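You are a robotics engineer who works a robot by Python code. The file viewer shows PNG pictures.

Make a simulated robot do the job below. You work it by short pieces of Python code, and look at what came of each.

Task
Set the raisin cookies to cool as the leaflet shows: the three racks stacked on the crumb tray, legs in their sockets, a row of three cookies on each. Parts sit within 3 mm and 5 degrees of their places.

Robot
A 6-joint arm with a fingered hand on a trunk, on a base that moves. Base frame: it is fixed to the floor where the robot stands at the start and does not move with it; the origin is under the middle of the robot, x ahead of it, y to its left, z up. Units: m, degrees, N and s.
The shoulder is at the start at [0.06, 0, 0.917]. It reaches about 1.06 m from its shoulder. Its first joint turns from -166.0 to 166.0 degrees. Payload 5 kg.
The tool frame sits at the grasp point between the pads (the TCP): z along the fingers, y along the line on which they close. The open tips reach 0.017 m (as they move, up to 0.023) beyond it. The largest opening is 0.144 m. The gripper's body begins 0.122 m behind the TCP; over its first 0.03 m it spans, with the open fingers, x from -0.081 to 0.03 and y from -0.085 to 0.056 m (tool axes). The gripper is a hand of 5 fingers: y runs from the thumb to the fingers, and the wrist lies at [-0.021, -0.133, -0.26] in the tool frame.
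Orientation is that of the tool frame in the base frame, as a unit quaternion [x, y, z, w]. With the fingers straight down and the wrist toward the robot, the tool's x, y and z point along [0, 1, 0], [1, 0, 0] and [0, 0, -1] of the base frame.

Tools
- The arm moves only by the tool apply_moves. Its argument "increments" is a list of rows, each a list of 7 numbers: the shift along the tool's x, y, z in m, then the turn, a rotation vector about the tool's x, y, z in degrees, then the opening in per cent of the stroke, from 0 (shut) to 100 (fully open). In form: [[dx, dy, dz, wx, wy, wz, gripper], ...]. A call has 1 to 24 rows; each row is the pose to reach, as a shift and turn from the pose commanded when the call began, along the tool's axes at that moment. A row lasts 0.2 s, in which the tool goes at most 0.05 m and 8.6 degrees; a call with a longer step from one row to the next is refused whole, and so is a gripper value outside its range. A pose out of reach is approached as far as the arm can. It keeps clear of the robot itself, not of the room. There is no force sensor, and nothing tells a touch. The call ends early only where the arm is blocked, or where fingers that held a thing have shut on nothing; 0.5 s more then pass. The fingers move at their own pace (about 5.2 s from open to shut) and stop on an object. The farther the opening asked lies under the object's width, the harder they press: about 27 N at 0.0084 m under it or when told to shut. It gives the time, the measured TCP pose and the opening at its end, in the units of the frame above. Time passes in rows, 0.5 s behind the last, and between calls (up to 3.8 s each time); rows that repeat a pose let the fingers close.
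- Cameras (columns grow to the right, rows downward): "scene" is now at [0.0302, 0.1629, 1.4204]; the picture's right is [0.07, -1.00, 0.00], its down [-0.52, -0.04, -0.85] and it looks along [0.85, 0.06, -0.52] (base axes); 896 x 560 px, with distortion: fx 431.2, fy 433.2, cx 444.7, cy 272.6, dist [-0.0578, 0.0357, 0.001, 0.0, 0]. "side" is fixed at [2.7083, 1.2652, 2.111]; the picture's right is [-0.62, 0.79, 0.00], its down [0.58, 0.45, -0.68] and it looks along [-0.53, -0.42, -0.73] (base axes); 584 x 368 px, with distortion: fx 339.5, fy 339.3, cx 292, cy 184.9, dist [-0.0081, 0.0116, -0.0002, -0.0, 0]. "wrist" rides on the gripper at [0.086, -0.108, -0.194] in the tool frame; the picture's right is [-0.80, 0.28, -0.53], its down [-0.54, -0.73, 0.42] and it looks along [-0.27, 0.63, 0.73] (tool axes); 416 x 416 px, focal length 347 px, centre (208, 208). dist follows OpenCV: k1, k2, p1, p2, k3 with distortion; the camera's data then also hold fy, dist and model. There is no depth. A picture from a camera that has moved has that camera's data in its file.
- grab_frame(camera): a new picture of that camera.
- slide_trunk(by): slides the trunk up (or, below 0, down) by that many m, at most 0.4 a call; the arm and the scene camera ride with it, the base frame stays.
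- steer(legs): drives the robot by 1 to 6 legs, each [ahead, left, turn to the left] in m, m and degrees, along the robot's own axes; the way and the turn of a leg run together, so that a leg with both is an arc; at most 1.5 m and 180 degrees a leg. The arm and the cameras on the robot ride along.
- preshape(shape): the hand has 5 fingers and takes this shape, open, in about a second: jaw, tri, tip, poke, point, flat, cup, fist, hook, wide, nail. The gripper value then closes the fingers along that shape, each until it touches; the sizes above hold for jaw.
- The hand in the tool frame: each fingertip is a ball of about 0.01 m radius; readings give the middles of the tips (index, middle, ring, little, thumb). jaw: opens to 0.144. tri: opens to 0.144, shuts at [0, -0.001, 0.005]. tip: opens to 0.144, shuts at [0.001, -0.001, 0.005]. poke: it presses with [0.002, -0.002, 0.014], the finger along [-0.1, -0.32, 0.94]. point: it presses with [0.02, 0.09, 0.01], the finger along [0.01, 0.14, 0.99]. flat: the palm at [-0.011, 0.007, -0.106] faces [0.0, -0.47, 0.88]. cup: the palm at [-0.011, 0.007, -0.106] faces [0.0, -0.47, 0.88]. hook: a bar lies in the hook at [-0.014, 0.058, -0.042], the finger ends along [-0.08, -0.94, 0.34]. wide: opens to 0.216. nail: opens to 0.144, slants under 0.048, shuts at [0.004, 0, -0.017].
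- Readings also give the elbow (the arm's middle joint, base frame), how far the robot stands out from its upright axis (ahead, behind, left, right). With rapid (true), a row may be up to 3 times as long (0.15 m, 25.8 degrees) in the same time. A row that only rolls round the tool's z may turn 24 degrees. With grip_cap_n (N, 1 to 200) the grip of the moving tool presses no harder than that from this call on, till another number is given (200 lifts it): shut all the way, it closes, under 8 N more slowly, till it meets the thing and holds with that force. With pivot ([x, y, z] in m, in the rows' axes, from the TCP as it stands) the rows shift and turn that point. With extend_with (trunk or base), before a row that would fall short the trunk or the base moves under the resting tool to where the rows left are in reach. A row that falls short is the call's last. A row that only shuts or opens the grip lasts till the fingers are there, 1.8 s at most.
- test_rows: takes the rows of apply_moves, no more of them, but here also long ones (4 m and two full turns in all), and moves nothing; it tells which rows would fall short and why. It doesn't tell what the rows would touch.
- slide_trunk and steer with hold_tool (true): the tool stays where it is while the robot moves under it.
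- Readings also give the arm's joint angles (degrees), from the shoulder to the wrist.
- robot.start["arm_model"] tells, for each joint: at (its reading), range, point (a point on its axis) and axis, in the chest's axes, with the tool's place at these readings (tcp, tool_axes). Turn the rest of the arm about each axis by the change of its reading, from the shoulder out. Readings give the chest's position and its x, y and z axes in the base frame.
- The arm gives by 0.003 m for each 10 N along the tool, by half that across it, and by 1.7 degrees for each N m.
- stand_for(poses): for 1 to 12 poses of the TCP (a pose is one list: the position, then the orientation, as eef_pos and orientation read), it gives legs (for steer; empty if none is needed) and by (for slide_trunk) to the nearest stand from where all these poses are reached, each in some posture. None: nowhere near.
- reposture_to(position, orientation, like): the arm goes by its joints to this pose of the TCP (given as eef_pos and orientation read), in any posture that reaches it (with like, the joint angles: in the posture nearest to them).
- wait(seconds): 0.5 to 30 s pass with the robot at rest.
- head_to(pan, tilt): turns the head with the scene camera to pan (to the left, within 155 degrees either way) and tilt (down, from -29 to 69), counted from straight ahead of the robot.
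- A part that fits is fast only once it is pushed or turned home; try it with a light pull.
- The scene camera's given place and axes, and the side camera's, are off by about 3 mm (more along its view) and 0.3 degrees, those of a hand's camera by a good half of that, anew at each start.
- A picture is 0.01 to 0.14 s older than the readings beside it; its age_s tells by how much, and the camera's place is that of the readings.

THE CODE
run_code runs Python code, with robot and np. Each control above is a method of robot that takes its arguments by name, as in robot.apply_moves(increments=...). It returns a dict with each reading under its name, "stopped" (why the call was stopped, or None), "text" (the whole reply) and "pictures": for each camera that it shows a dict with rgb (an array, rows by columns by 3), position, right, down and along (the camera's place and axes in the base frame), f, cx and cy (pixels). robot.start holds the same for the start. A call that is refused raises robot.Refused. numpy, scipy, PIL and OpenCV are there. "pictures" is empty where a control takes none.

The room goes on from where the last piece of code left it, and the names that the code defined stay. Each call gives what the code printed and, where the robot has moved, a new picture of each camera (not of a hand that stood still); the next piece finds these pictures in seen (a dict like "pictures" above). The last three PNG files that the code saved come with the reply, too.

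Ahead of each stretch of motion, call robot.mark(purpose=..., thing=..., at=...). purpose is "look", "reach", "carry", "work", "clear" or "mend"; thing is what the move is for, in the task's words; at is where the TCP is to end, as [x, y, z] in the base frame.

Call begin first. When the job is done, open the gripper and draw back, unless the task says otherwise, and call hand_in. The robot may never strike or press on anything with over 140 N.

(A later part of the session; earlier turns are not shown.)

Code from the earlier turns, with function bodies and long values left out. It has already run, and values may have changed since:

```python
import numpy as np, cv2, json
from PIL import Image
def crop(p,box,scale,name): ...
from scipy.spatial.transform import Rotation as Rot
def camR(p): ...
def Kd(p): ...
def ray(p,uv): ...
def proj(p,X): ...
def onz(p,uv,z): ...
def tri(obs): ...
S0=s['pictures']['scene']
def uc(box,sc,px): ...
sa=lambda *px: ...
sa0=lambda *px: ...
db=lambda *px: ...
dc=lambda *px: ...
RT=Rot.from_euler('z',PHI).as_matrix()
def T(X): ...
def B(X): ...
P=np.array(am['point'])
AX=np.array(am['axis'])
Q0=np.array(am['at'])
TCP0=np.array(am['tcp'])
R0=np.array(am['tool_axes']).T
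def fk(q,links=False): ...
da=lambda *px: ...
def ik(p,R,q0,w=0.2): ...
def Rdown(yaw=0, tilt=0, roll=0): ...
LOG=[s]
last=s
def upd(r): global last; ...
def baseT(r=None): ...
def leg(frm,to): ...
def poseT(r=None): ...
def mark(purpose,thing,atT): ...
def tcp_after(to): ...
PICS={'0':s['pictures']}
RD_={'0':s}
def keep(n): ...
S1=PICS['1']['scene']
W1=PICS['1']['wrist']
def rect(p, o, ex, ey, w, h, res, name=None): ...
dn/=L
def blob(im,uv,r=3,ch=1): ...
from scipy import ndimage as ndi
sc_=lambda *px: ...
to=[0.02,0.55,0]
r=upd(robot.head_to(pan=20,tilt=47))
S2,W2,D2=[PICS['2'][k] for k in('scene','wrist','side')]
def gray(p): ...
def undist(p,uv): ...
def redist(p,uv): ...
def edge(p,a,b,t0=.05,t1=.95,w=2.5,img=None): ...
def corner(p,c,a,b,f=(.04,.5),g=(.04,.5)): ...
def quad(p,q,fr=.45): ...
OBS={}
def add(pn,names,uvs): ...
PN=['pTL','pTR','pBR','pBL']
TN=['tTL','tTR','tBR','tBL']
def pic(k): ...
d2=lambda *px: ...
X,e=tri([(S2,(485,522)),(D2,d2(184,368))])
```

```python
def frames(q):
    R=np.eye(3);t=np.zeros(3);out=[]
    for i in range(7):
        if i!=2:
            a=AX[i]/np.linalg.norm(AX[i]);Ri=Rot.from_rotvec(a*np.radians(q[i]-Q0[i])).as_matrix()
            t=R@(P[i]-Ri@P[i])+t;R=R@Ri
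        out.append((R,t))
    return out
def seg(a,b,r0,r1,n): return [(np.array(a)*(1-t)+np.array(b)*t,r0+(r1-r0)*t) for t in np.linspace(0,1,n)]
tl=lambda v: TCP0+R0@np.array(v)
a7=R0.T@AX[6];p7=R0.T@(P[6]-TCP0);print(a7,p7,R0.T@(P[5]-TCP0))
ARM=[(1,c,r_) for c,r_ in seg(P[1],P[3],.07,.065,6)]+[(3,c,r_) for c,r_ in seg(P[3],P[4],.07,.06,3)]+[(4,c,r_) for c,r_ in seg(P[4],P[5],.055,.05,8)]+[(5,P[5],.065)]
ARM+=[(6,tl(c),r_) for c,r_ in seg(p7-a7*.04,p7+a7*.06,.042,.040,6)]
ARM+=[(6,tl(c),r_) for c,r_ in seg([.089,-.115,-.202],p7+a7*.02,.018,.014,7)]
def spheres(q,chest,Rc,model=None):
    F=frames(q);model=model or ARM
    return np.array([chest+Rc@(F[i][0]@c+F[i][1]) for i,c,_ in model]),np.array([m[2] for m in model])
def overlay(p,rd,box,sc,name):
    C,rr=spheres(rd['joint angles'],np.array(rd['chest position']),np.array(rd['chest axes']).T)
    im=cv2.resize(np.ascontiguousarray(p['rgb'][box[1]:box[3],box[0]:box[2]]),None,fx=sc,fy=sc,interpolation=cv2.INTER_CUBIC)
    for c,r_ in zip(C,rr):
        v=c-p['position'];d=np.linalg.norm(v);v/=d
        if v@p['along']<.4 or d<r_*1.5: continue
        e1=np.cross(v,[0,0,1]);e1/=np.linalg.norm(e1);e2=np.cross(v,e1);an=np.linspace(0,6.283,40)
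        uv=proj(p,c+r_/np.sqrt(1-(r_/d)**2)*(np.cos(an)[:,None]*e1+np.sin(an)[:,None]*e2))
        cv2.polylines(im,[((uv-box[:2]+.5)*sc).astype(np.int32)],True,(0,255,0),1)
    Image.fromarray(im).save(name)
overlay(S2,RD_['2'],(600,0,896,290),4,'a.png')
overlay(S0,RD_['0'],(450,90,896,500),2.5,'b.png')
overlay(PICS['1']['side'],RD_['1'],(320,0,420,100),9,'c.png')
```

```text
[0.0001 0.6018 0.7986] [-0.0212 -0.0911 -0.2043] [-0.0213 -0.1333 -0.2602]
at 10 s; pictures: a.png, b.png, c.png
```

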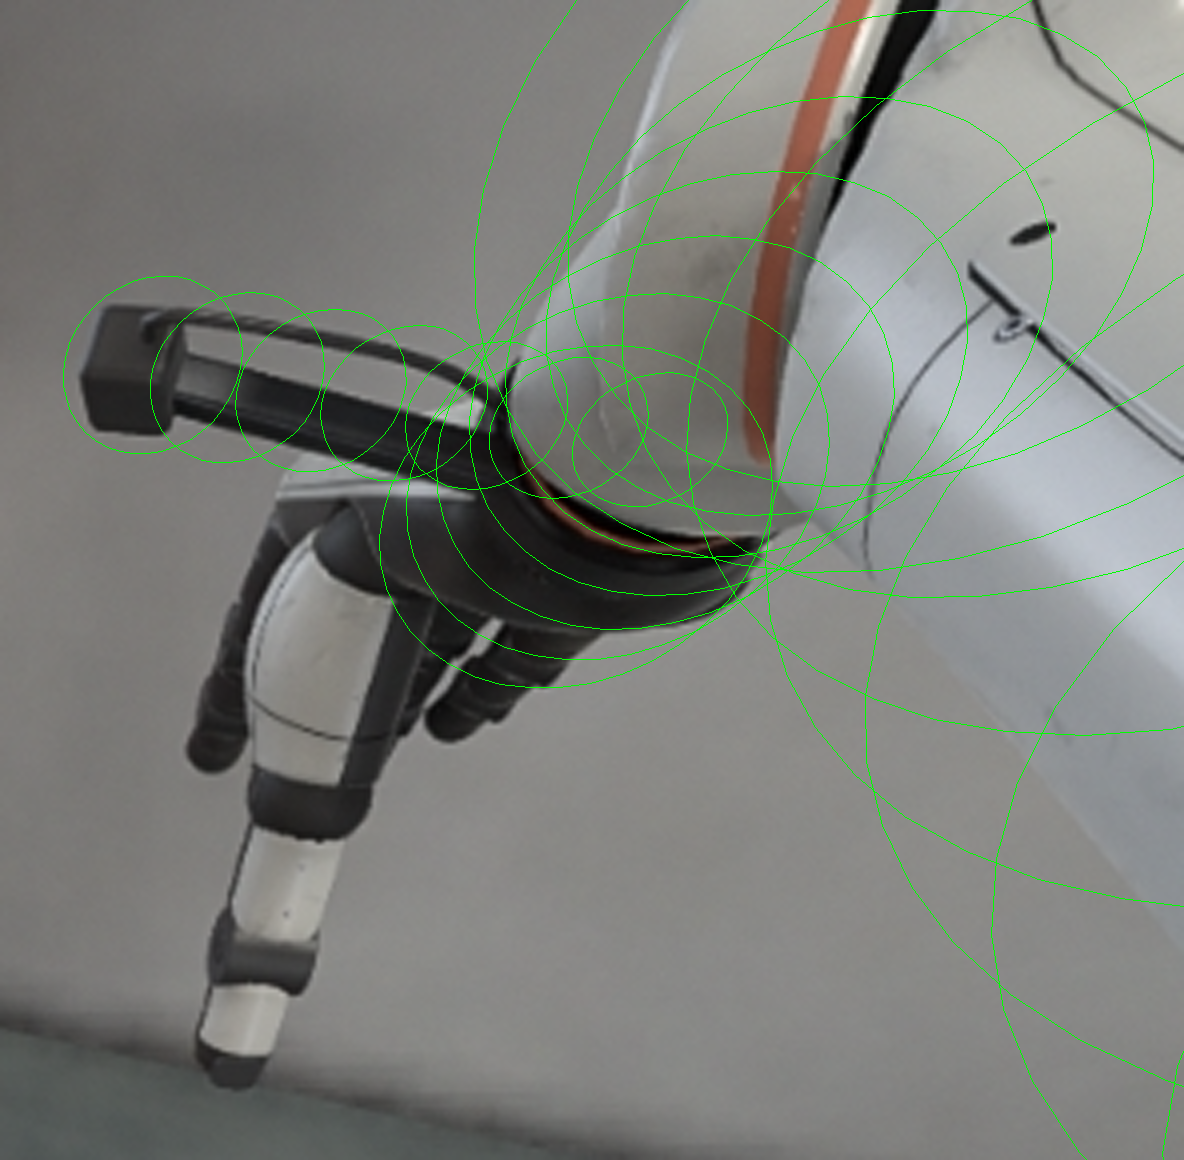

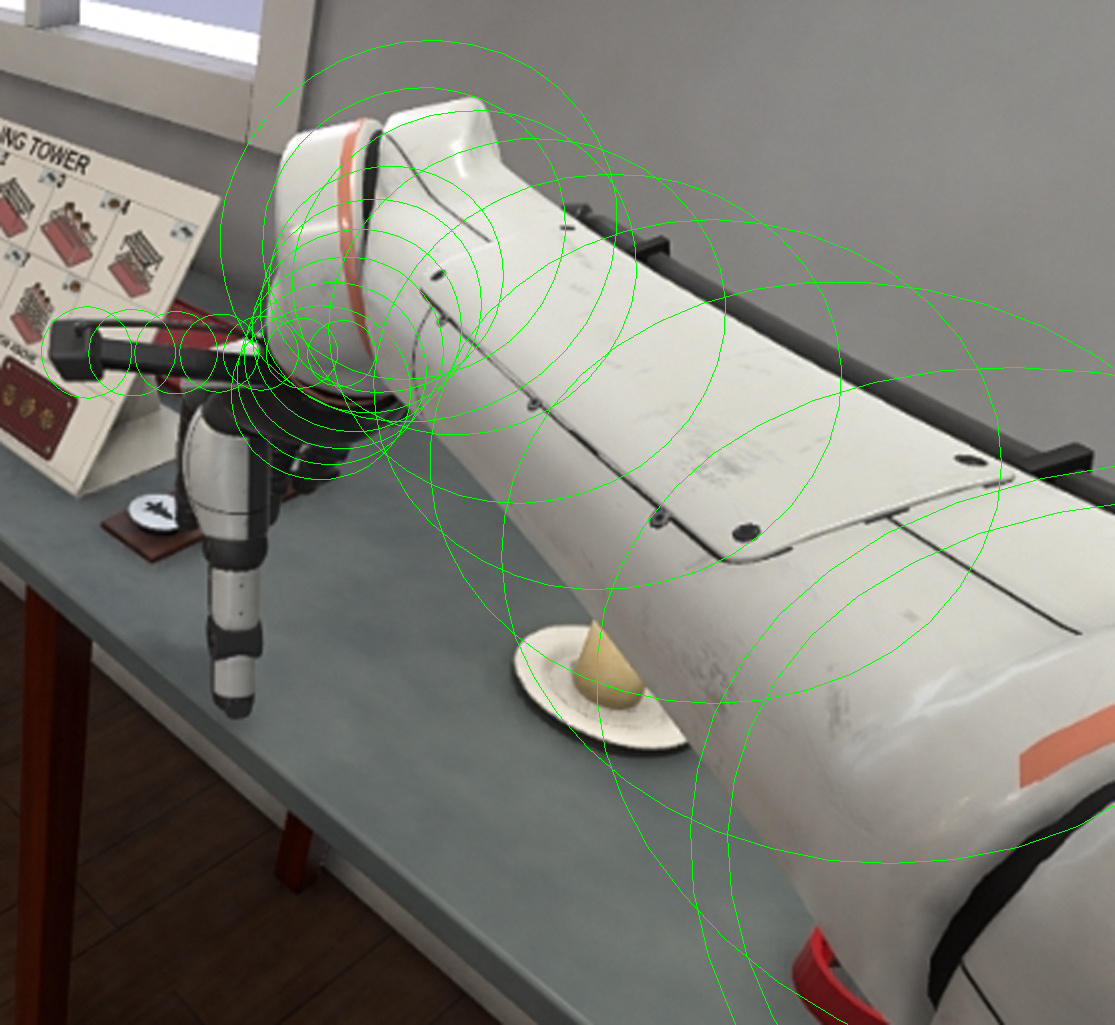

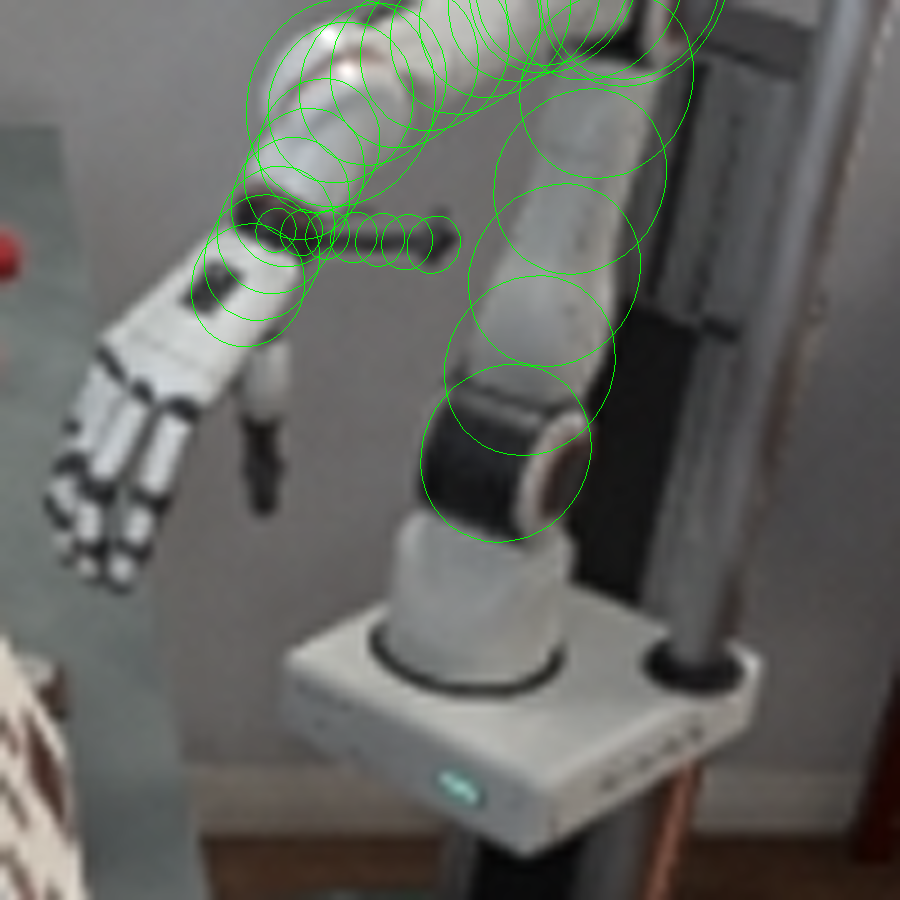

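```python
def hand(w):
    h=w/2+.0105
    m=seg([0,-h,.003],[0,-.04-h*.5,-.065],.0115,.014,6)+seg([0,-.04-h*.5,-.065],[.005,-.05,-.125],.02,.025,4)
    for x,z in((.009,.005),(-.016,.006),(-.039,0),(-.061,-.02)):
        m+=seg([x,h,z],[x*1.1,.03+h*.7,z-.05],.0115,.014,5)+seg([x*1.1,.03+h*.7,z-.05],[x,.03,-.085],.014,.018,4)
    for x in(.005,-.022,-.05): m+=seg([x,.02,-.095],[x*.6-.008,-.04,-.15],.028,.03,3)
    return [(6,tl(c),r_) for c,r_ in m]
def dquad(C,o,e1,e2):
    o,e1,e2=map(np.array,(o,e1,e2))
    a=np.clip((C-o)@e1/(e1@e1),0,1);b=np.clip((C-o)@e2/(e2@e2),0,1)
    return np.linalg.norm(C-(o+a[:,None]*e1+b[:,None]*e2),axis=1)
def dbox(C,lo,hi): return np.linalg.norm(C-np.clip(C,lo,hi),axis=1)
ENV={'towerleaf':lambda C:dquad(C,[.438,.775,.853],[0,.435,0],[.155,0,.268])-.003,
     'pressleaf':lambda C:dquad(C,[.447,1.225,.853],[0,.425,0],[.155,0,.266])-.003,
     'gus1':lambda C:dquad(C,[.635,.97,.853],[0,.04,0],[-.07,0,.22]),
     'gus2':lambda C:dquad(C,[.642,1.3,.853],[0,.28,0],[-.07,0,.22]),
     'wall':lambda C:.938-C[:,0]}
def clear(q,chest,Rc,w):
    C,rr=spheres(q,chest,Rc,ARM+hand(w));out=[]
    for n,f in ENV.items():
        d=f(C)-rr;i=d.argmin();out.append((round(float(d[i]),3),n,int(i)))
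    return sorted(out)
print(Rdown(0,10)@np.array([0,0,-1.]),len(ARM))
def chk(st,p,R,w,q0=None):
    d=np.array(p)-st
    if q0 is None:
        q0=Q0.copy();q0[0]=-np.degrees(np.arctan2(d[1],d[0]));q0[1]=50;q0[3]=60
    q,e=ik(d,R,q0);return np.round(q),round(float(e),4),clear(q,np.array(st),np.eye(3),w)[:2]
for st in [(0.13,1.5,1.176),(0.18,1.52,1.176),(0.12,1.5,1.08)]:
  print(st)
  for tilt in (0,-8,-15): print('rack on tray',tilt,chk(st,(.742,.945,.912),Rdown(0,tilt),.17))
  for tilt in (0,-8,-15): print('rack A',tilt,chk(st,(.765,1.32,.908),Rdown(0,tilt),.17))
  for y in(-45,-70,-90): print('cookie',y,chk(st,(.742,.855,.935),Rdown(y,0),.07),chk(st,(.742,1.015,.935),Rdown(y,0),.07))
  for y in(10,55,100): print('pick',y,chk(st,(.61,2.23,.87),Rdown(y,0),.07),chk(st,(.48,2.04,.87),Rdown(y,0),.07))
```

```text
[0.1736 0.     0.9848] 31
(0.13, 1.5, 1.176)
rack on tray 0 (array([ 54.,  60.,   0.,  56.,  26.,  56., -93.]), 0.0, [(-0.014, 'towerleaf', 17), (0.026, 'gus1', 31)])
rack on tray -8 (array([  56.,   58.,    0.,   63.,   42.,   53., -106.]), 0.0, [(-0.036, 'towerleaf', 18), (0.024, 'gus1', 31)])
rack on tray -15 (array([  58.,   57.,    0.,   68.,   54.,   54., -119.]), 0.0, [(-0.04, 'towerleaf', 19), (0.004, 'gus1', 25)])
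rack A 0 (array([  24.,   29.,    0.,  114.,   73.,   17., -101.]), 0.0, [(-0.011, 'pressleaf', 17), (0.03, 'gus2', 31)])
rack A -8 (array([  26.,   28.,    0.,  120.,  110.,   23., -143.]), 0.0, [(-0.039, 'pressleaf', 17), (0.013, 'gus2', 17)])
rack A -15 (array([  28.,   28.,    0.,  124.,  123.,   34., -162.]), 0.0, [(-0.043, 'pressleaf', 18), (-0.013, 'gus2', 17)])
cookie -45 (array([ 52.,  60.,   0.,  53.,  -1.,  35., -22.]), 0.0, [(0.016, 'towerleaf', 17), (0.079, 'gus1', 17)]) (array([ 42.,  40.,   0.,  89., -11.,  16.,   4.]), 0.0, [(0.016, 'towerleaf', 17), (0.085, 'gus1', 22)])
cookie -70 (array([ 47.,  60.,   0.,  54., -35.,  40.,  29.]), 0.0, [(0.044, 'towerleaf', 17), (0.1, 'gus1', 17)]) (array([ 37.,  41.,   0.,  87., -54.,  32.,  62.]), 0.0, [(0.044, 'towerleaf', 17), (0.073, 'pressleaf', 17)])
cookie -90 (array([ 44.,  65.,   0.,  44., -50.,  57.,  49.]), 0.0, [(0.067, 'towerleaf', 13), (0.089, 'wall', 24)]) (array([ 33.,  45.,   0.,  80., -60.,  50.,  75.]), 0.0, [(0.063, 'gus1', 68), (0.08, 'towerleaf', 17)])
pick 10 (array([-67.,  73.,   0.,  38., -56.,  63.,  60.]), 0.0, [(0.241, 'wall', 72), (0.265, 'pressleaf', 4)]) (array([-72.,  37.,   0., 106., -75.,  42., 105.]), 0.0, [(0.312, 'pressleaf', 0), (0.326, 'gus2', 0)])
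pick 55 (array([-59.,  63.,   0.,  57., -13.,  27.,   3.]), 0.0, [(0.224, 'wall', 72), (0.259, 'pressleaf', 4)]) (array([-61.,  33.,   0., 115.,  44.,  -6., -36.]), 0.0, [(0.246, 'pressleaf', 17), (0.31, 'gus2', 17)])
pick 100 (array([-52.,  80.,   0.,  26.,  17.,  62., -80.]), 0.0, [(0.175, 'pressleaf', 6), (0.216, 'gus2', 4)]) (array([ -51.,   38.,    0.,  104.,   60.,   34., -117.]), 0.0, [(0.204, 'pressleaf', 17), (0.276, 'gus2', 17)])
(0.18, 1.52, 1.176)
rack on tray 0 (array([ 58.,  58.,   0.,  60.,  27.,  57., -99.]), 0.0, [(-0.014, 'towerleaf', 17), (0.026, 'gus1', 31)])
rack on tray -8 (array([  61.,   56.,    0.,   66.,   42.,   56., -112.]), 0.0, [(-0.036, 'towerleaf', 18), (0.024, 'gus1', 31)])
rack on tray -15 (array([  63.,   56.,    0.,   70.,   53.,   57., -124.]), 0.0, [(-0.04, 'towerleaf', 19), (0.004, 'gus1', 25)])
rack A 0 (array([  29.,   25.,    0.,  120.,   79.,   20., -113.]), 0.0, [(-0.011, 'pressleaf', 17), (0.03, 'gus2', 31)])
rack A -8 (array([  32.,   24.,    0.,  126.,  107.,   28., -147.]), 0.0, [(-0.039, 'pressleaf', 17), (0.013, 'gus2', 17)])
rack A -15 (array([  34.,   25.,    0.,  130.,  117.,   39., -164.]), 0.0, [(-0.043, 'pressleaf', 18), (-0.013, 'gus2', 17)])
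cookie -45 (array([ 56.,  57.,   0.,  59.,   5.,  33., -30.]), 0.0, [(0.016, 'towerleaf', 17), (0.079, 'gus1', 17)]) (array([ 47.,  37.,   0.,  94.,   3.,  14., -12.]), 0.0, [(0.016, 'towerleaf', 17), (0.085, 'gus1', 22)])
cookie -70 (array([ 51.,  56.,   0.,  61., -32.,  35.,  26.]), 0.0, [(0.044, 'towerleaf', 17), (0.1, 'gus1', 17)]) (array([ 42.,  38.,   0.,  93., -54.,  26.,  62.]), 0.0, [(0.044, 'towerleaf', 17), (0.073, 'pressleaf', 17)])
cookie -90 (array([ 48.,  59.,   0.,  54., -49.,  51.,  50.]), 0.0, [(0.077, 'towerleaf', 14), (0.089, 'wall', 24)]) (array([ 38.,  41.,   0.,  87., -62.,  45.,  77.]), 0.0, [(0.063, 'gus1', 68), (0.08, 'towerleaf', 17)])
pick 10 (array([-70.,  63.,   0.,  56., -59.,  57.,  71.]), 0.0, [(0.241, 'wall', 72), (0.255, 'pressleaf', 3)]) (array([-77.,  34.,   0., 112., -77.,  43., 111.]), 0.0, [(0.269, 'pressleaf', 0), (0.278, 'gus2', 0)])
pick 55 (array([-62.,  56.,   0.,  71., -20.,  20.,  15.]), 0.0, [(0.224, 'wall', 72), (0.249, 'pressleaf', 3)]) (array([-66.,  29.,   0., 122.,  44., -11., -30.]), 0.0, [(0.246, 'pressleaf', 17), (0.278, 'gus2', 0)])
pick 100 (array([-55.,  65.,   0.,  54.,  28.,  48., -84.]), 0.0, [(0.201, 'pressleaf', 4), (0.219, 'wall', 17)]) (array([ -54.,   33.,    0.,  113.,   70.,   30., -124.]), 0.0, [(0.204, 'pressleaf', 17), (0.275, 'gus2', 1)])
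(0.12, 1.5, 1.08)
rack on tray 0 (array([ 53.,  55.,   0.,  51.,  18.,  65., -87.]), 0.0, [(-0.014, 'towerleaf', 17), (0.026, 'gus1', 31)])
rack on tray -8 (array([ 56.,  52.,   0.,  60.,  33.,  59., -98.]), 0.0, [(-0.036, 'towerleaf', 18), (0.024, 'gus1', 31)])
rack on tray -15 (array([  58.,   50.,    0.,   66.,   46.,   58., -109.]), 0.0, [(-0.04, 'towerleaf', 19), (0.004, 'gus1', 25)])
rack A 0 (array([ 24.,  19.,   0., 110.,  37.,  24., -67.]), 0.0, [(-0.011, 'pressleaf', 17), (0.03, 'gus2', 31)])
rack A -8 (array([  26.,   17.,    0.,  117.,   74.,   21., -103.]), 0.0, [(-0.039, 'pressleaf', 17), (0.013, 'gus2', 17)])
rack A -15 (array([  27.,   17.,    0.,  122.,  102.,   26., -134.]), 0.0, [(-0.043, 'pressleaf', 18), (-0.013, 'gus2', 17)])
cookie -45 (array([ 51.,  56.,   0.,  46.,  -7.,  48., -22.]), 0.0, [(0.016, 'towerleaf', 17), (0.079, 'gus1', 17)]) (array([ 42.,  33.,   0.,  85., -12.,  29.,  -1.]), 0.0, [(0.016, 'towerleaf', 17), (0.085, 'gus1', 22)])
cookie -70 (array([ 47.,  56.,   0.,  47., -34.,  52.,  20.]), 0.0, [(0.042, 'towerleaf', 14), (0.1, 'gus1', 17)]) (array([ 36.,  35.,   0.,  82., -45.,  42.,  46.]), 0.0, [(0.044, 'towerleaf', 17), (0.07, 'pressleaf', 14)])
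cookie -90 (array([ 43.,  63.,   0.,  34., -50.,  70.,  38.]), 0.0, [(0.039, 'towerleaf', 12), (0.083, 'pressleaf', 10)]) (array([ 33.,  39.,   0.,  75., -57.,  60.,  63.]), 0.0, [(0.063, 'gus1', 68), (0.072, 'towerleaf', 14)])
pick 10 (array([-66.,  67.,   0.,  35., -55.,  70.,  50.]), 0.0, [(0.237, 'pressleaf', 3), (0.241, 'wall', 72)]) (array([-71.,  27.,   0., 105., -66.,  48.,  88.]), 0.0, [(0.272, 'pressleaf', 0), (0.316, 'gus2', 1)])
pick 55 (array([-59.,  57.,   0.,  55., -14.,  37.,  -3.]), 0.0, [(0.224, 'wall', 72), (0.235, 'pressleaf', 4)]) (array([-60.,  22.,   0., 114., -24.,  10.,  23.]), 0.0, [(0.246, 'pressleaf', 17), (0.306, 'gus2', 13)])
pick 100 (array([-52.,  80.,   0.,  12.,   8.,  76., -77.]), 0.0004, [(0.138, 'pressleaf', 6), (0.195, 'gus2', 4)]) (array([ -50.,   29.,    0.,  103.,   43.,   41., -102.]), 0.0, [(0.198, 'pressleaf', 13), (0.263, 'gus2', 13)])
at 10 s; pictures: none, as the robot has not moved
```

```python
from scipy.spatial.transform import Slerp
CMD=dict(p=poseT()[0],R=poseT()[1],g=100.)
def chestT(r=None):
    r=r or last
    return T(r['chest position']),RT.T@np.array(r['chest axes']).T
def path(wps,v=.045,w=7.5,blend=.06,ramp=True,start=None,vend=None):
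    """wps: list of (p,R,g). Returns poses per row along a corner-rounded path."""
    st=start or (CMD['p'],CMD['R'],CMD['g'])
    W=[st]+list(wps);ps=np.array([x[0] for x in W],float);Rs=Rot.from_matrix([x[1] for x in W]);gs=np.array([x[2] for x in W],float)
    Ls=np.array([max(np.linalg.norm(ps[i+1]-ps[i]),np.degrees((Rs[i].inv()*Rs[i+1]).magnitude())*v/w,1e-4) for i in range(len(W)-1)])
    S=np.r_[0,np.cumsum(Ls)];sl=Slerp(S,Rs)
    def at(s_):
        h=min(blend,s_,S[-1]-s_);ss=np.clip(s_+np.linspace(-h,h,15),0,S[-1])
        return np.array([np.interp(ss,S,ps[:,k]).mean() for k in range(3)]),sl(ss).mean().as_matrix(),float(np.interp(s_,S,gs))
    n=1
    while True:
        vs=np.ones(n)*v
        if ramp and n>2: vs[0]*=.55;vs[-1]*=.45
        if ramp and n>4: vs[-2]*=.8
        if vs.sum()>=S[-1]-1e-9: break
        n+=1
    return [at(min(x,S[-1])) for x in np.cumsum(vs)/vs.sum()*S[-1]]
def rows(poses):
    return [[*map(float,CMD['R'].T@(p-CMD['p'])),*map(float,Rot.from_matrix(CMD['R'].T@R).as_rotvec(degrees=True)),float(g)] for p,R,g in poses]
def sim(poses,w=.15,q0=None,show=True,ch=None):
    ch,Rc=ch or chestT();q=np.array(last['joint angles'] if q0 is None else q0,float);worst=(9,);mj=0;me=0
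    for i,(p,R,g) in enumerate(poses):
        qn,e=ik(Rc.T@(p-ch),Rc.T@R,q);c=clear(qn,ch,Rc,w)[0];mj=max(mj,np.abs(qn-q).max());me=max(me,e)
        if show: print(i,np.round(p,3),np.round(qn),round(e,4),c)
        worst=min(worst,c+(i,));q=qn
    print('rows',len(poses),'min clear',worst,'max joint step',round(mj,1),'ik err',round(me,4),'end q',np.round(q));return q
HIST=[]
def run(poses,**kw):
    n=int(np.ceil(len(poses)/24));m=int(np.ceil(len(poses)/n))
    for i in range(0,len(poses),m):
        part=poses[i:i+m]
        r=upd(robot.apply_moves(increments=rows(part),**kw))
        CMD.update(p=np.array(part[-1][0],float),R=part[-1][1],g=part[-1][2])
        if r['stopped']:
            print('STOPPED',r['text']);raise RuntimeError('stopped')
    p,R=poseT();ep=(p-CMD['p'])*1000;er=Rot.from_matrix(R@CMD['R'].T).as_rotvec(degrees=True)
    HIST.append((CMD['p'].copy(),CMD['R'].copy(),LOG[-1]))
    print('t',r['t'],'at',p,'err mm',np.round(ep,1),'deg',np.round(er,2),'w',r['grip_width'],'q',r['joint angles'],'chest z',r['chest position'][2])
    return r
def drive(*tos):
    ch0,Rc0=chestT();b=baseT();legs=[]
    for to in tos: legs.append(leg(b,to));b=np.array(to,float)
    r=upd(robot.steer(legs=legs));CMD.update(p=poseT()[0],R=poseT()[1])
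    print('t',r['t'],r['stopped'],baseT(),poseT()[0]);return r
ch,Rc=chestT()
tgt=ch+Rc@np.array([.63,-.18,.045])
ps=path([(tgt,Rc@Rdown(0,12),100)]);sim(ps)
mark('reach','rack',[.65,.94,1.22])
r=run(ps)
r=upd(robot.preshape(shape='wide'));print(r['text'])
r=drive([0.02,1.12,0])
```

```text
0 [0.567 0.579 1.285] [ -3. -15.   0. 108. -19.  60. -12.] 0.0 (0.239, 'towerleaf', 41)
1 [0.58  0.543 1.275] [  2. -12.   0. 106. -15.  60. -19.] 0.0 (0.252, 'wall', 45)
2 [0.593 0.507 1.265] [  7.  -8.   0. 103. -12.  62. -26.] 0.0 (0.237, 'wall', 72)
3 [0.606 0.471 1.255] [ 11.  -3.   0. 100. -10.  63. -31.] 0.0 (0.222, 'wall', 72)
4 [0.619 0.436 1.244] [ 15.   1.   0.  95.  -9.  65. -36.] 0.0 (0.208, 'wall', 72)
5 [0.632 0.4   1.234] [ 19.   7.   0.  90.  -9.  67. -40.] 0.0 (0.193, 'wall', 72)
6 [0.642 0.371 1.226] [ 21.  11.   0.  86.  -9.  70. -44.] 0.0 (0.181, 'wall', 72)
7 [0.648 0.355 1.222] [ 22.  14.   0.  83.  -9.  71. -45.] 0.0 (0.175, 'wall', 72)
rows 8 min clear (0.175, 'wall', 72, 7) max joint step 7.3 ik err 0.0 end q [ 22.  14.   0.  83.  -9.  71. -45.]
t 11.9 at [0.6502 0.353  1.2206] err mm [ 1.8 -1.8 -1. ] deg [ 0.4  -0.05 -0.04] w 0.1439 q [22.4, 13.4, 0.0, 83.0, -8.8, 71.4, -45.6] chest z 1.1751
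t: 12.8
eef_pos: [0.6794, -0.2931, 1.2207]
orientation: [0.943, 0.316, -0.033, -0.098]
grip_width: 0.2135
shape: wide
fingertips: [[0.0095, 0.1176, -0.0237], [-0.0159, 0.113, -0.0199], [-0.0399, 0.1177, -0.028], [-0.0642, 0.1067, -0.0491], [-0.0001, -0.1191, -0.0224]]
joint angles: [22.3, 13.4, 0.0, 83.1, -9.0, 71.2, -45.4]
elbow: [0.5097, 0.1576, 1.5123]
trunk travel left (down, up): [-0.586, 0.004]
robot x, y, heading: [0.4466, 0.3184, -53.2]
stands out: [0.772, 0.319, 0.319, 0.319]
chest position: [0.445, 0.3192, 1.1751]
chest axes: [[0.6009, -0.7993, -0.001], [0.7993, 0.6009, 0.0001], [0.0005, -0.0009, 1.0]]
head pan, tilt: [20.0, 47.0]
t 16.1 None [0.0128 1.1208 1.    ] [0.6455 0.9502 1.2206]
at 16 s; pictures: scene, wrist, side
```

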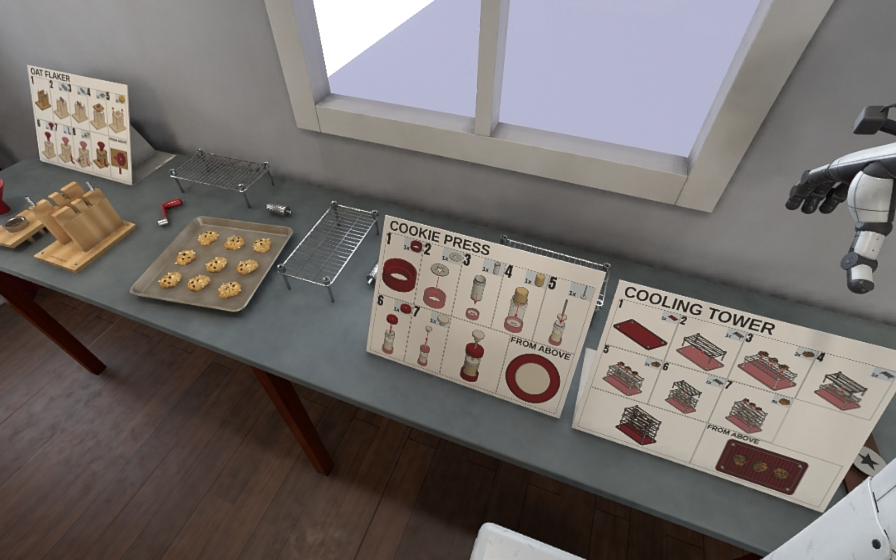

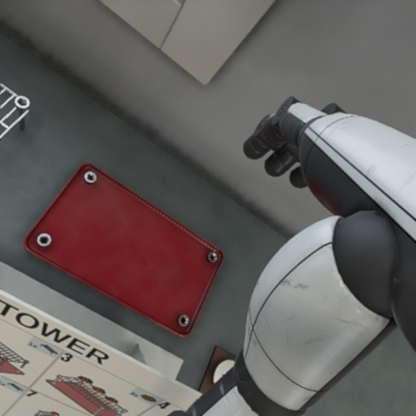

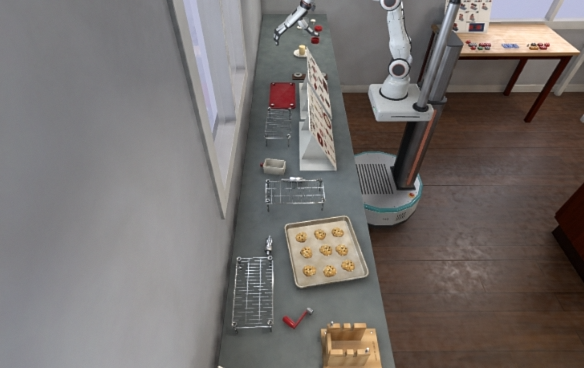

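```python
keep('3');S3,W3,D3=[PICS['3'][k] for k in('scene','wrist','side')]
crop(np.clip(W3['rgb']*1.5,0,255),(0,70,240,350),4,'a.png')
crop(S3,(260,190,400,310),8,'b.png')
crop(S3,(120,140,300,320),6,'c.png')
X,e=tri([(S3,(485,522)),(D3,(374.5,108))]);print('platform corner',T(X),e,T(RD_['3']['chest position']))
```

```text
platform corner [0.1996 1.2975 0.9985] [array([  8.3, -10.3]), array([2.8, 1.3])] [0.0143 1.1191 1.1757]
at 16 s; pictures: a.png, b.png, c.png
```

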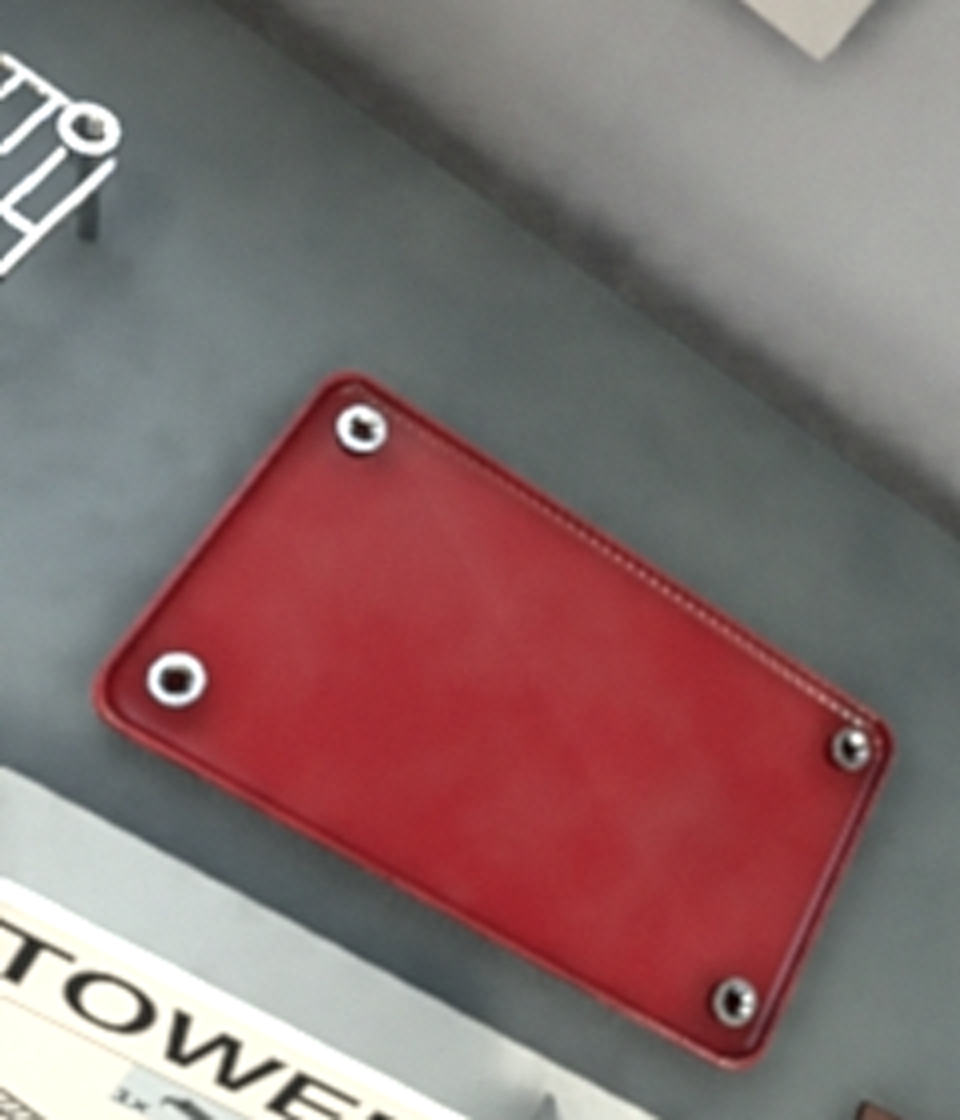

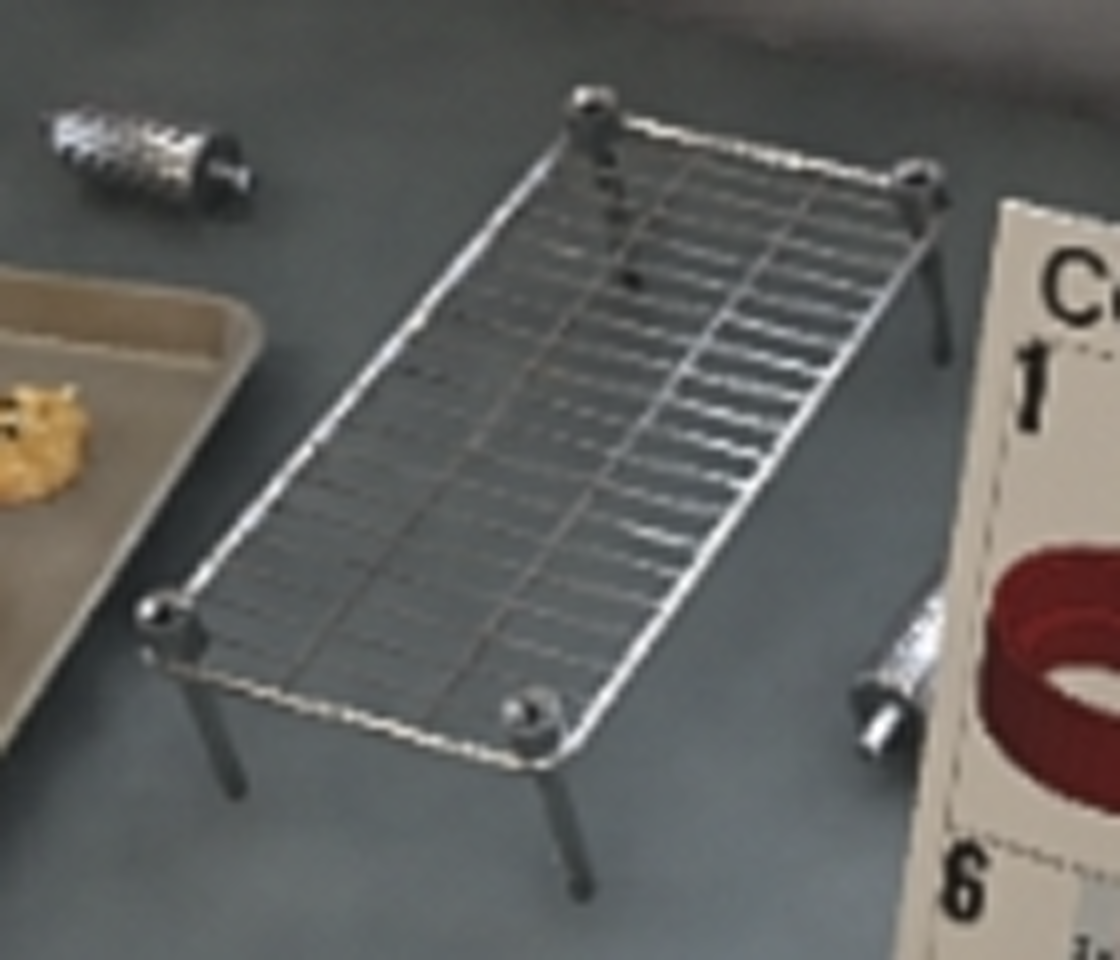

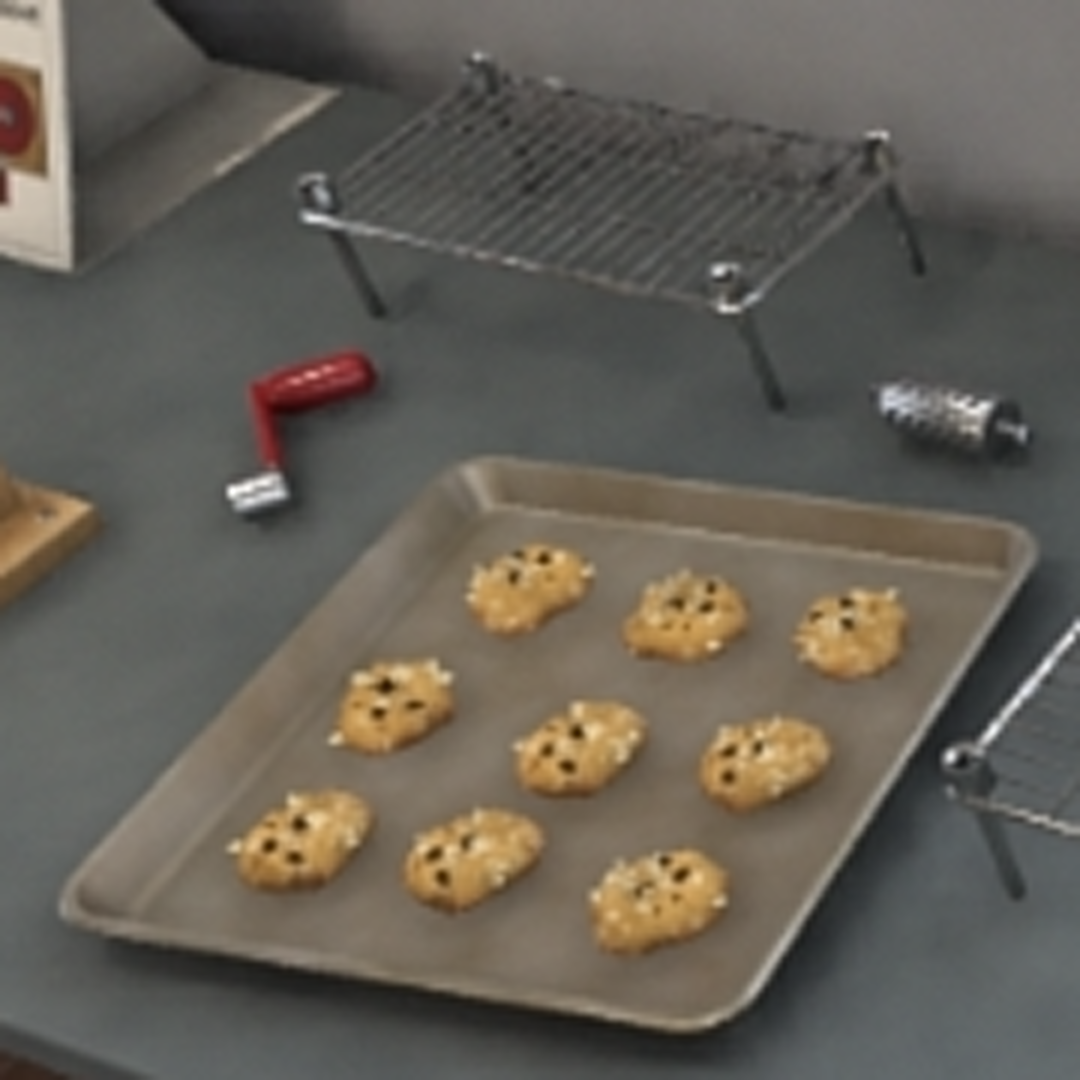

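```python
to=[0.16,1.52,0]
print(tcp_after(to))
mark('reach','rack',tcp_after(to))
r=drive(to);print(r['text'])
```

```text
[0.7896 1.3384 1.2206]
t 19.0 None [ 0.1592  1.5131 -0.7   ] [0.7883 1.3273 1.2211]
t: 19.0
eef_pos: [1.5306, 0.2013, 1.2211]
orientation: [0.941, 0.322, -0.034, -0.099]
grip_width: 0.2158
shape: wide
fingertips: [[0.0086, 0.1183, -0.0242], [-0.0162, 0.1184, -0.0236], [-0.0385, 0.1195, -0.0297], [-0.0663, 0.1116, -0.0569], [0.0002, -0.1202, -0.0227]]
joint angles: [22.3, 13.4, 0.0, 83.1, -9.1, 71.2, -45.4]
elbow: [1.3563, 0.6487, 1.5095]
trunk travel left (down, up): [-0.585, 0.005]
robot x, y, heading: [1.2875, 0.8106, -52.5]
stands out: [0.776, 0.319, 0.319, 0.319]
chest position: [1.2899, 0.8097, 1.1762]
chest axes: [[0.6112, -0.7915, -0.0011], [0.7915, 0.6112, 0.0001], [0.0006, -0.0009, 1.0]]
head pan, tilt: [20.0, 47.0]
at 19 s; pictures: scene, wrist, side
```

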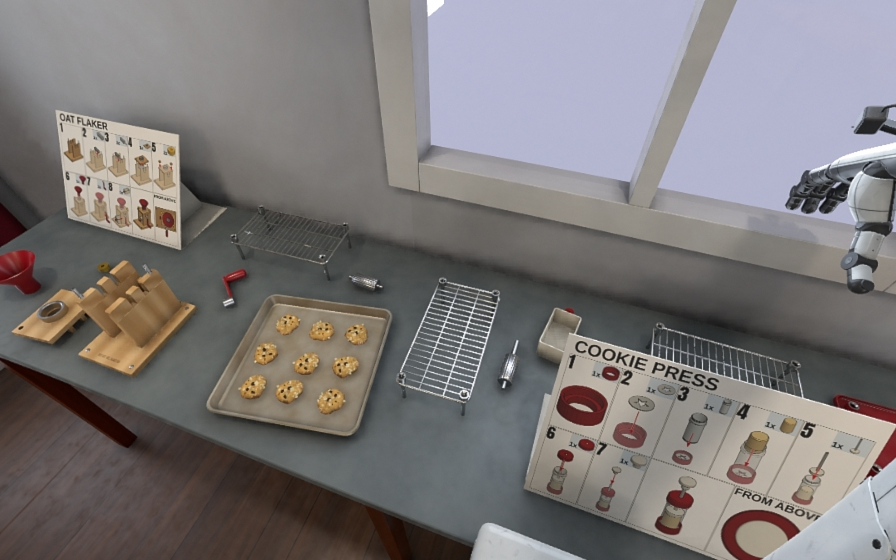

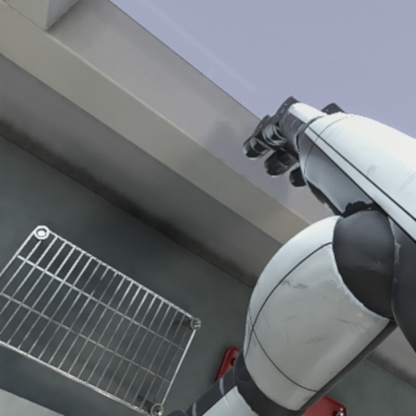

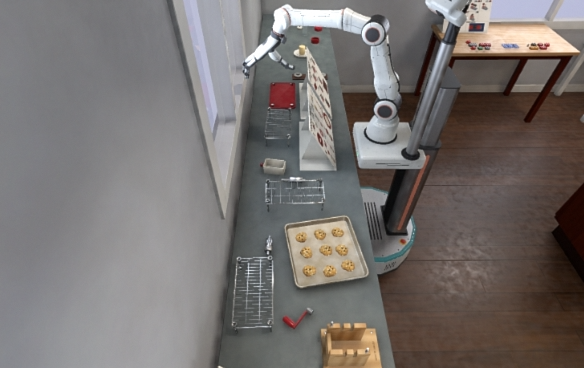

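```python
keep('4');S4,W4,D4=[PICS['4'][k] for k in('scene','wrist','side')]
def montage(items,name,hw=10,sc=10,cols=6,gain=1.3):
    tiles=[]
    for lab,p,uv in items:
        M=np.array([[1/sc,0,uv[0]-hw],[0,1/sc,uv[1]-hw]])
        t=cv2.warpAffine(np.ascontiguousarray(p['rgb']),M,(2*hw*sc,2*hw*sc),flags=cv2.INTER_CUBIC|cv2.WARP_INVERSE_MAP)
        t=np.clip(t*gain,0,255).astype(np.uint8);c=hw*sc
        for d in((1,0),(0,1),(-1,0),(0,-1)): cv2.line(t,(c+d[0]*45,c+d[1]*45),(c+d[0]*c,c+d[1]*c),(0,255,0),1)
        cv2.circle(t,(c,c),2,(255,0,255),-1)
        cv2.putText(t,lab,(2,14),0,.5,(255,255,0),1);t[-1]=0;t[:,-1]=0;tiles.append(t)
    while len(tiles)%cols: tiles.append(np.zeros_like(tiles[0]))
    Image.fromarray(np.vstack([np.hstack(tiles[i:i+cols]) for i in range(0,len(tiles),cols)])).save(name)
# sockets: n/f near/far (X), l/r (+Y/-Y); feet with F
b3=lambda *px: uc((260,190),8,px);c3=lambda *px: uc((120,140),6,px);w3=lambda *px: uc((0,70),4,px)
add(('3','scene'),['Bnl','Bnr','Bfl','Bfr','BnlF','BnrF','BfrF'],[b3(162,609),b3(530,711),b3(592,103),b3(917,177),b3(237,792),b3(583,892),b3(943,360)])
add(('3','scene'),['Cnl','Cnr','Cfl','Cfr','CnlF','CnrF','CfrF'],[c3(313,185),c3(724,273),c3(478,63),c3(877,141),c3(378,312),c3(778,405),c3(921,270)])
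add(('3','wrist'),['Tnl','Tnr','Tfl','Tfr','Afr','winR'],[w3(177,680),w3(733,1001),w3(361,428),w3(850,747),w3(89,128),w3(821,62)])
add(('4','scene'),['Bnl','Bnr','Bfl','Bfr','BnlF','BnrF'],[(402,376),(465,393),(442,281),(496,293),(405,396),(463,414)])
add(('4','scene'),['Cnl','Cnr','Cfl','Cfr','CnlF','CnrF','CfrF'],[(234,236),(324,258),(260,207),(346,224),(243,257),(329,279),(350,247)])
add(('4','scene'),['Afl','Afr','Tfl','winL'],[(659,327),(796,365),(844,402),(389,185)])
add(('3','scene'),['winL','winR'],[(297.5,127),(711,212)])
add(('2','scene'),['winL','winR'],[(124,105),(456,164)])
add(('4','wrist'),['Afl','Afr','Anr'],[(41.5,232),(195.5,323),(157,410)])
add(('2','wrist'),['Tfr'],[(24,167)])
add(('0','wrist'),['Tnr','Tfr'],[uc((240,30),9,(352,624)),uc((240,30),9,(686,701))])
add(('1','scene'),['Tnr','Tfr'],[sc_(837,812),sc_(991,685)])
add(('3','scene'),PN,quad(S3,[(385.5,215),(606,271),(558,417.5),(365,350)]))
add(('3','scene'),['tTL','tBL','tBR'],[corner(S3,(620,280),(895,343),(572,428)),corner(S3,(572,428),(620,280),(823,512)),corner(S3,(823,512),(572,428),(895,390))])
add(('4','scene'),['pTL','pBL'],[corner(S4,(570.5,333),(893,431),(524,488)),corner(S4,(524,488),(570.5,333),(720,556),(.6,.9))])
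def items(filt): return [(n+' '+k[0]+k[1][:2],pic(k),uv) for n,o in OBS.items() for k,uv in o.items() if filt(n,k)]
montage(items(lambda n,k:n[0] in 'BC'),'a.png')
montage(items(lambda n,k:n[0] in 'ATw'),'b.png')
montage(items(lambda n,k:n[0] in 'pt'),'c.png',cols=7,gain=1)
```

```text
at 19 s; pictures: a.png, b.png, c.png
```

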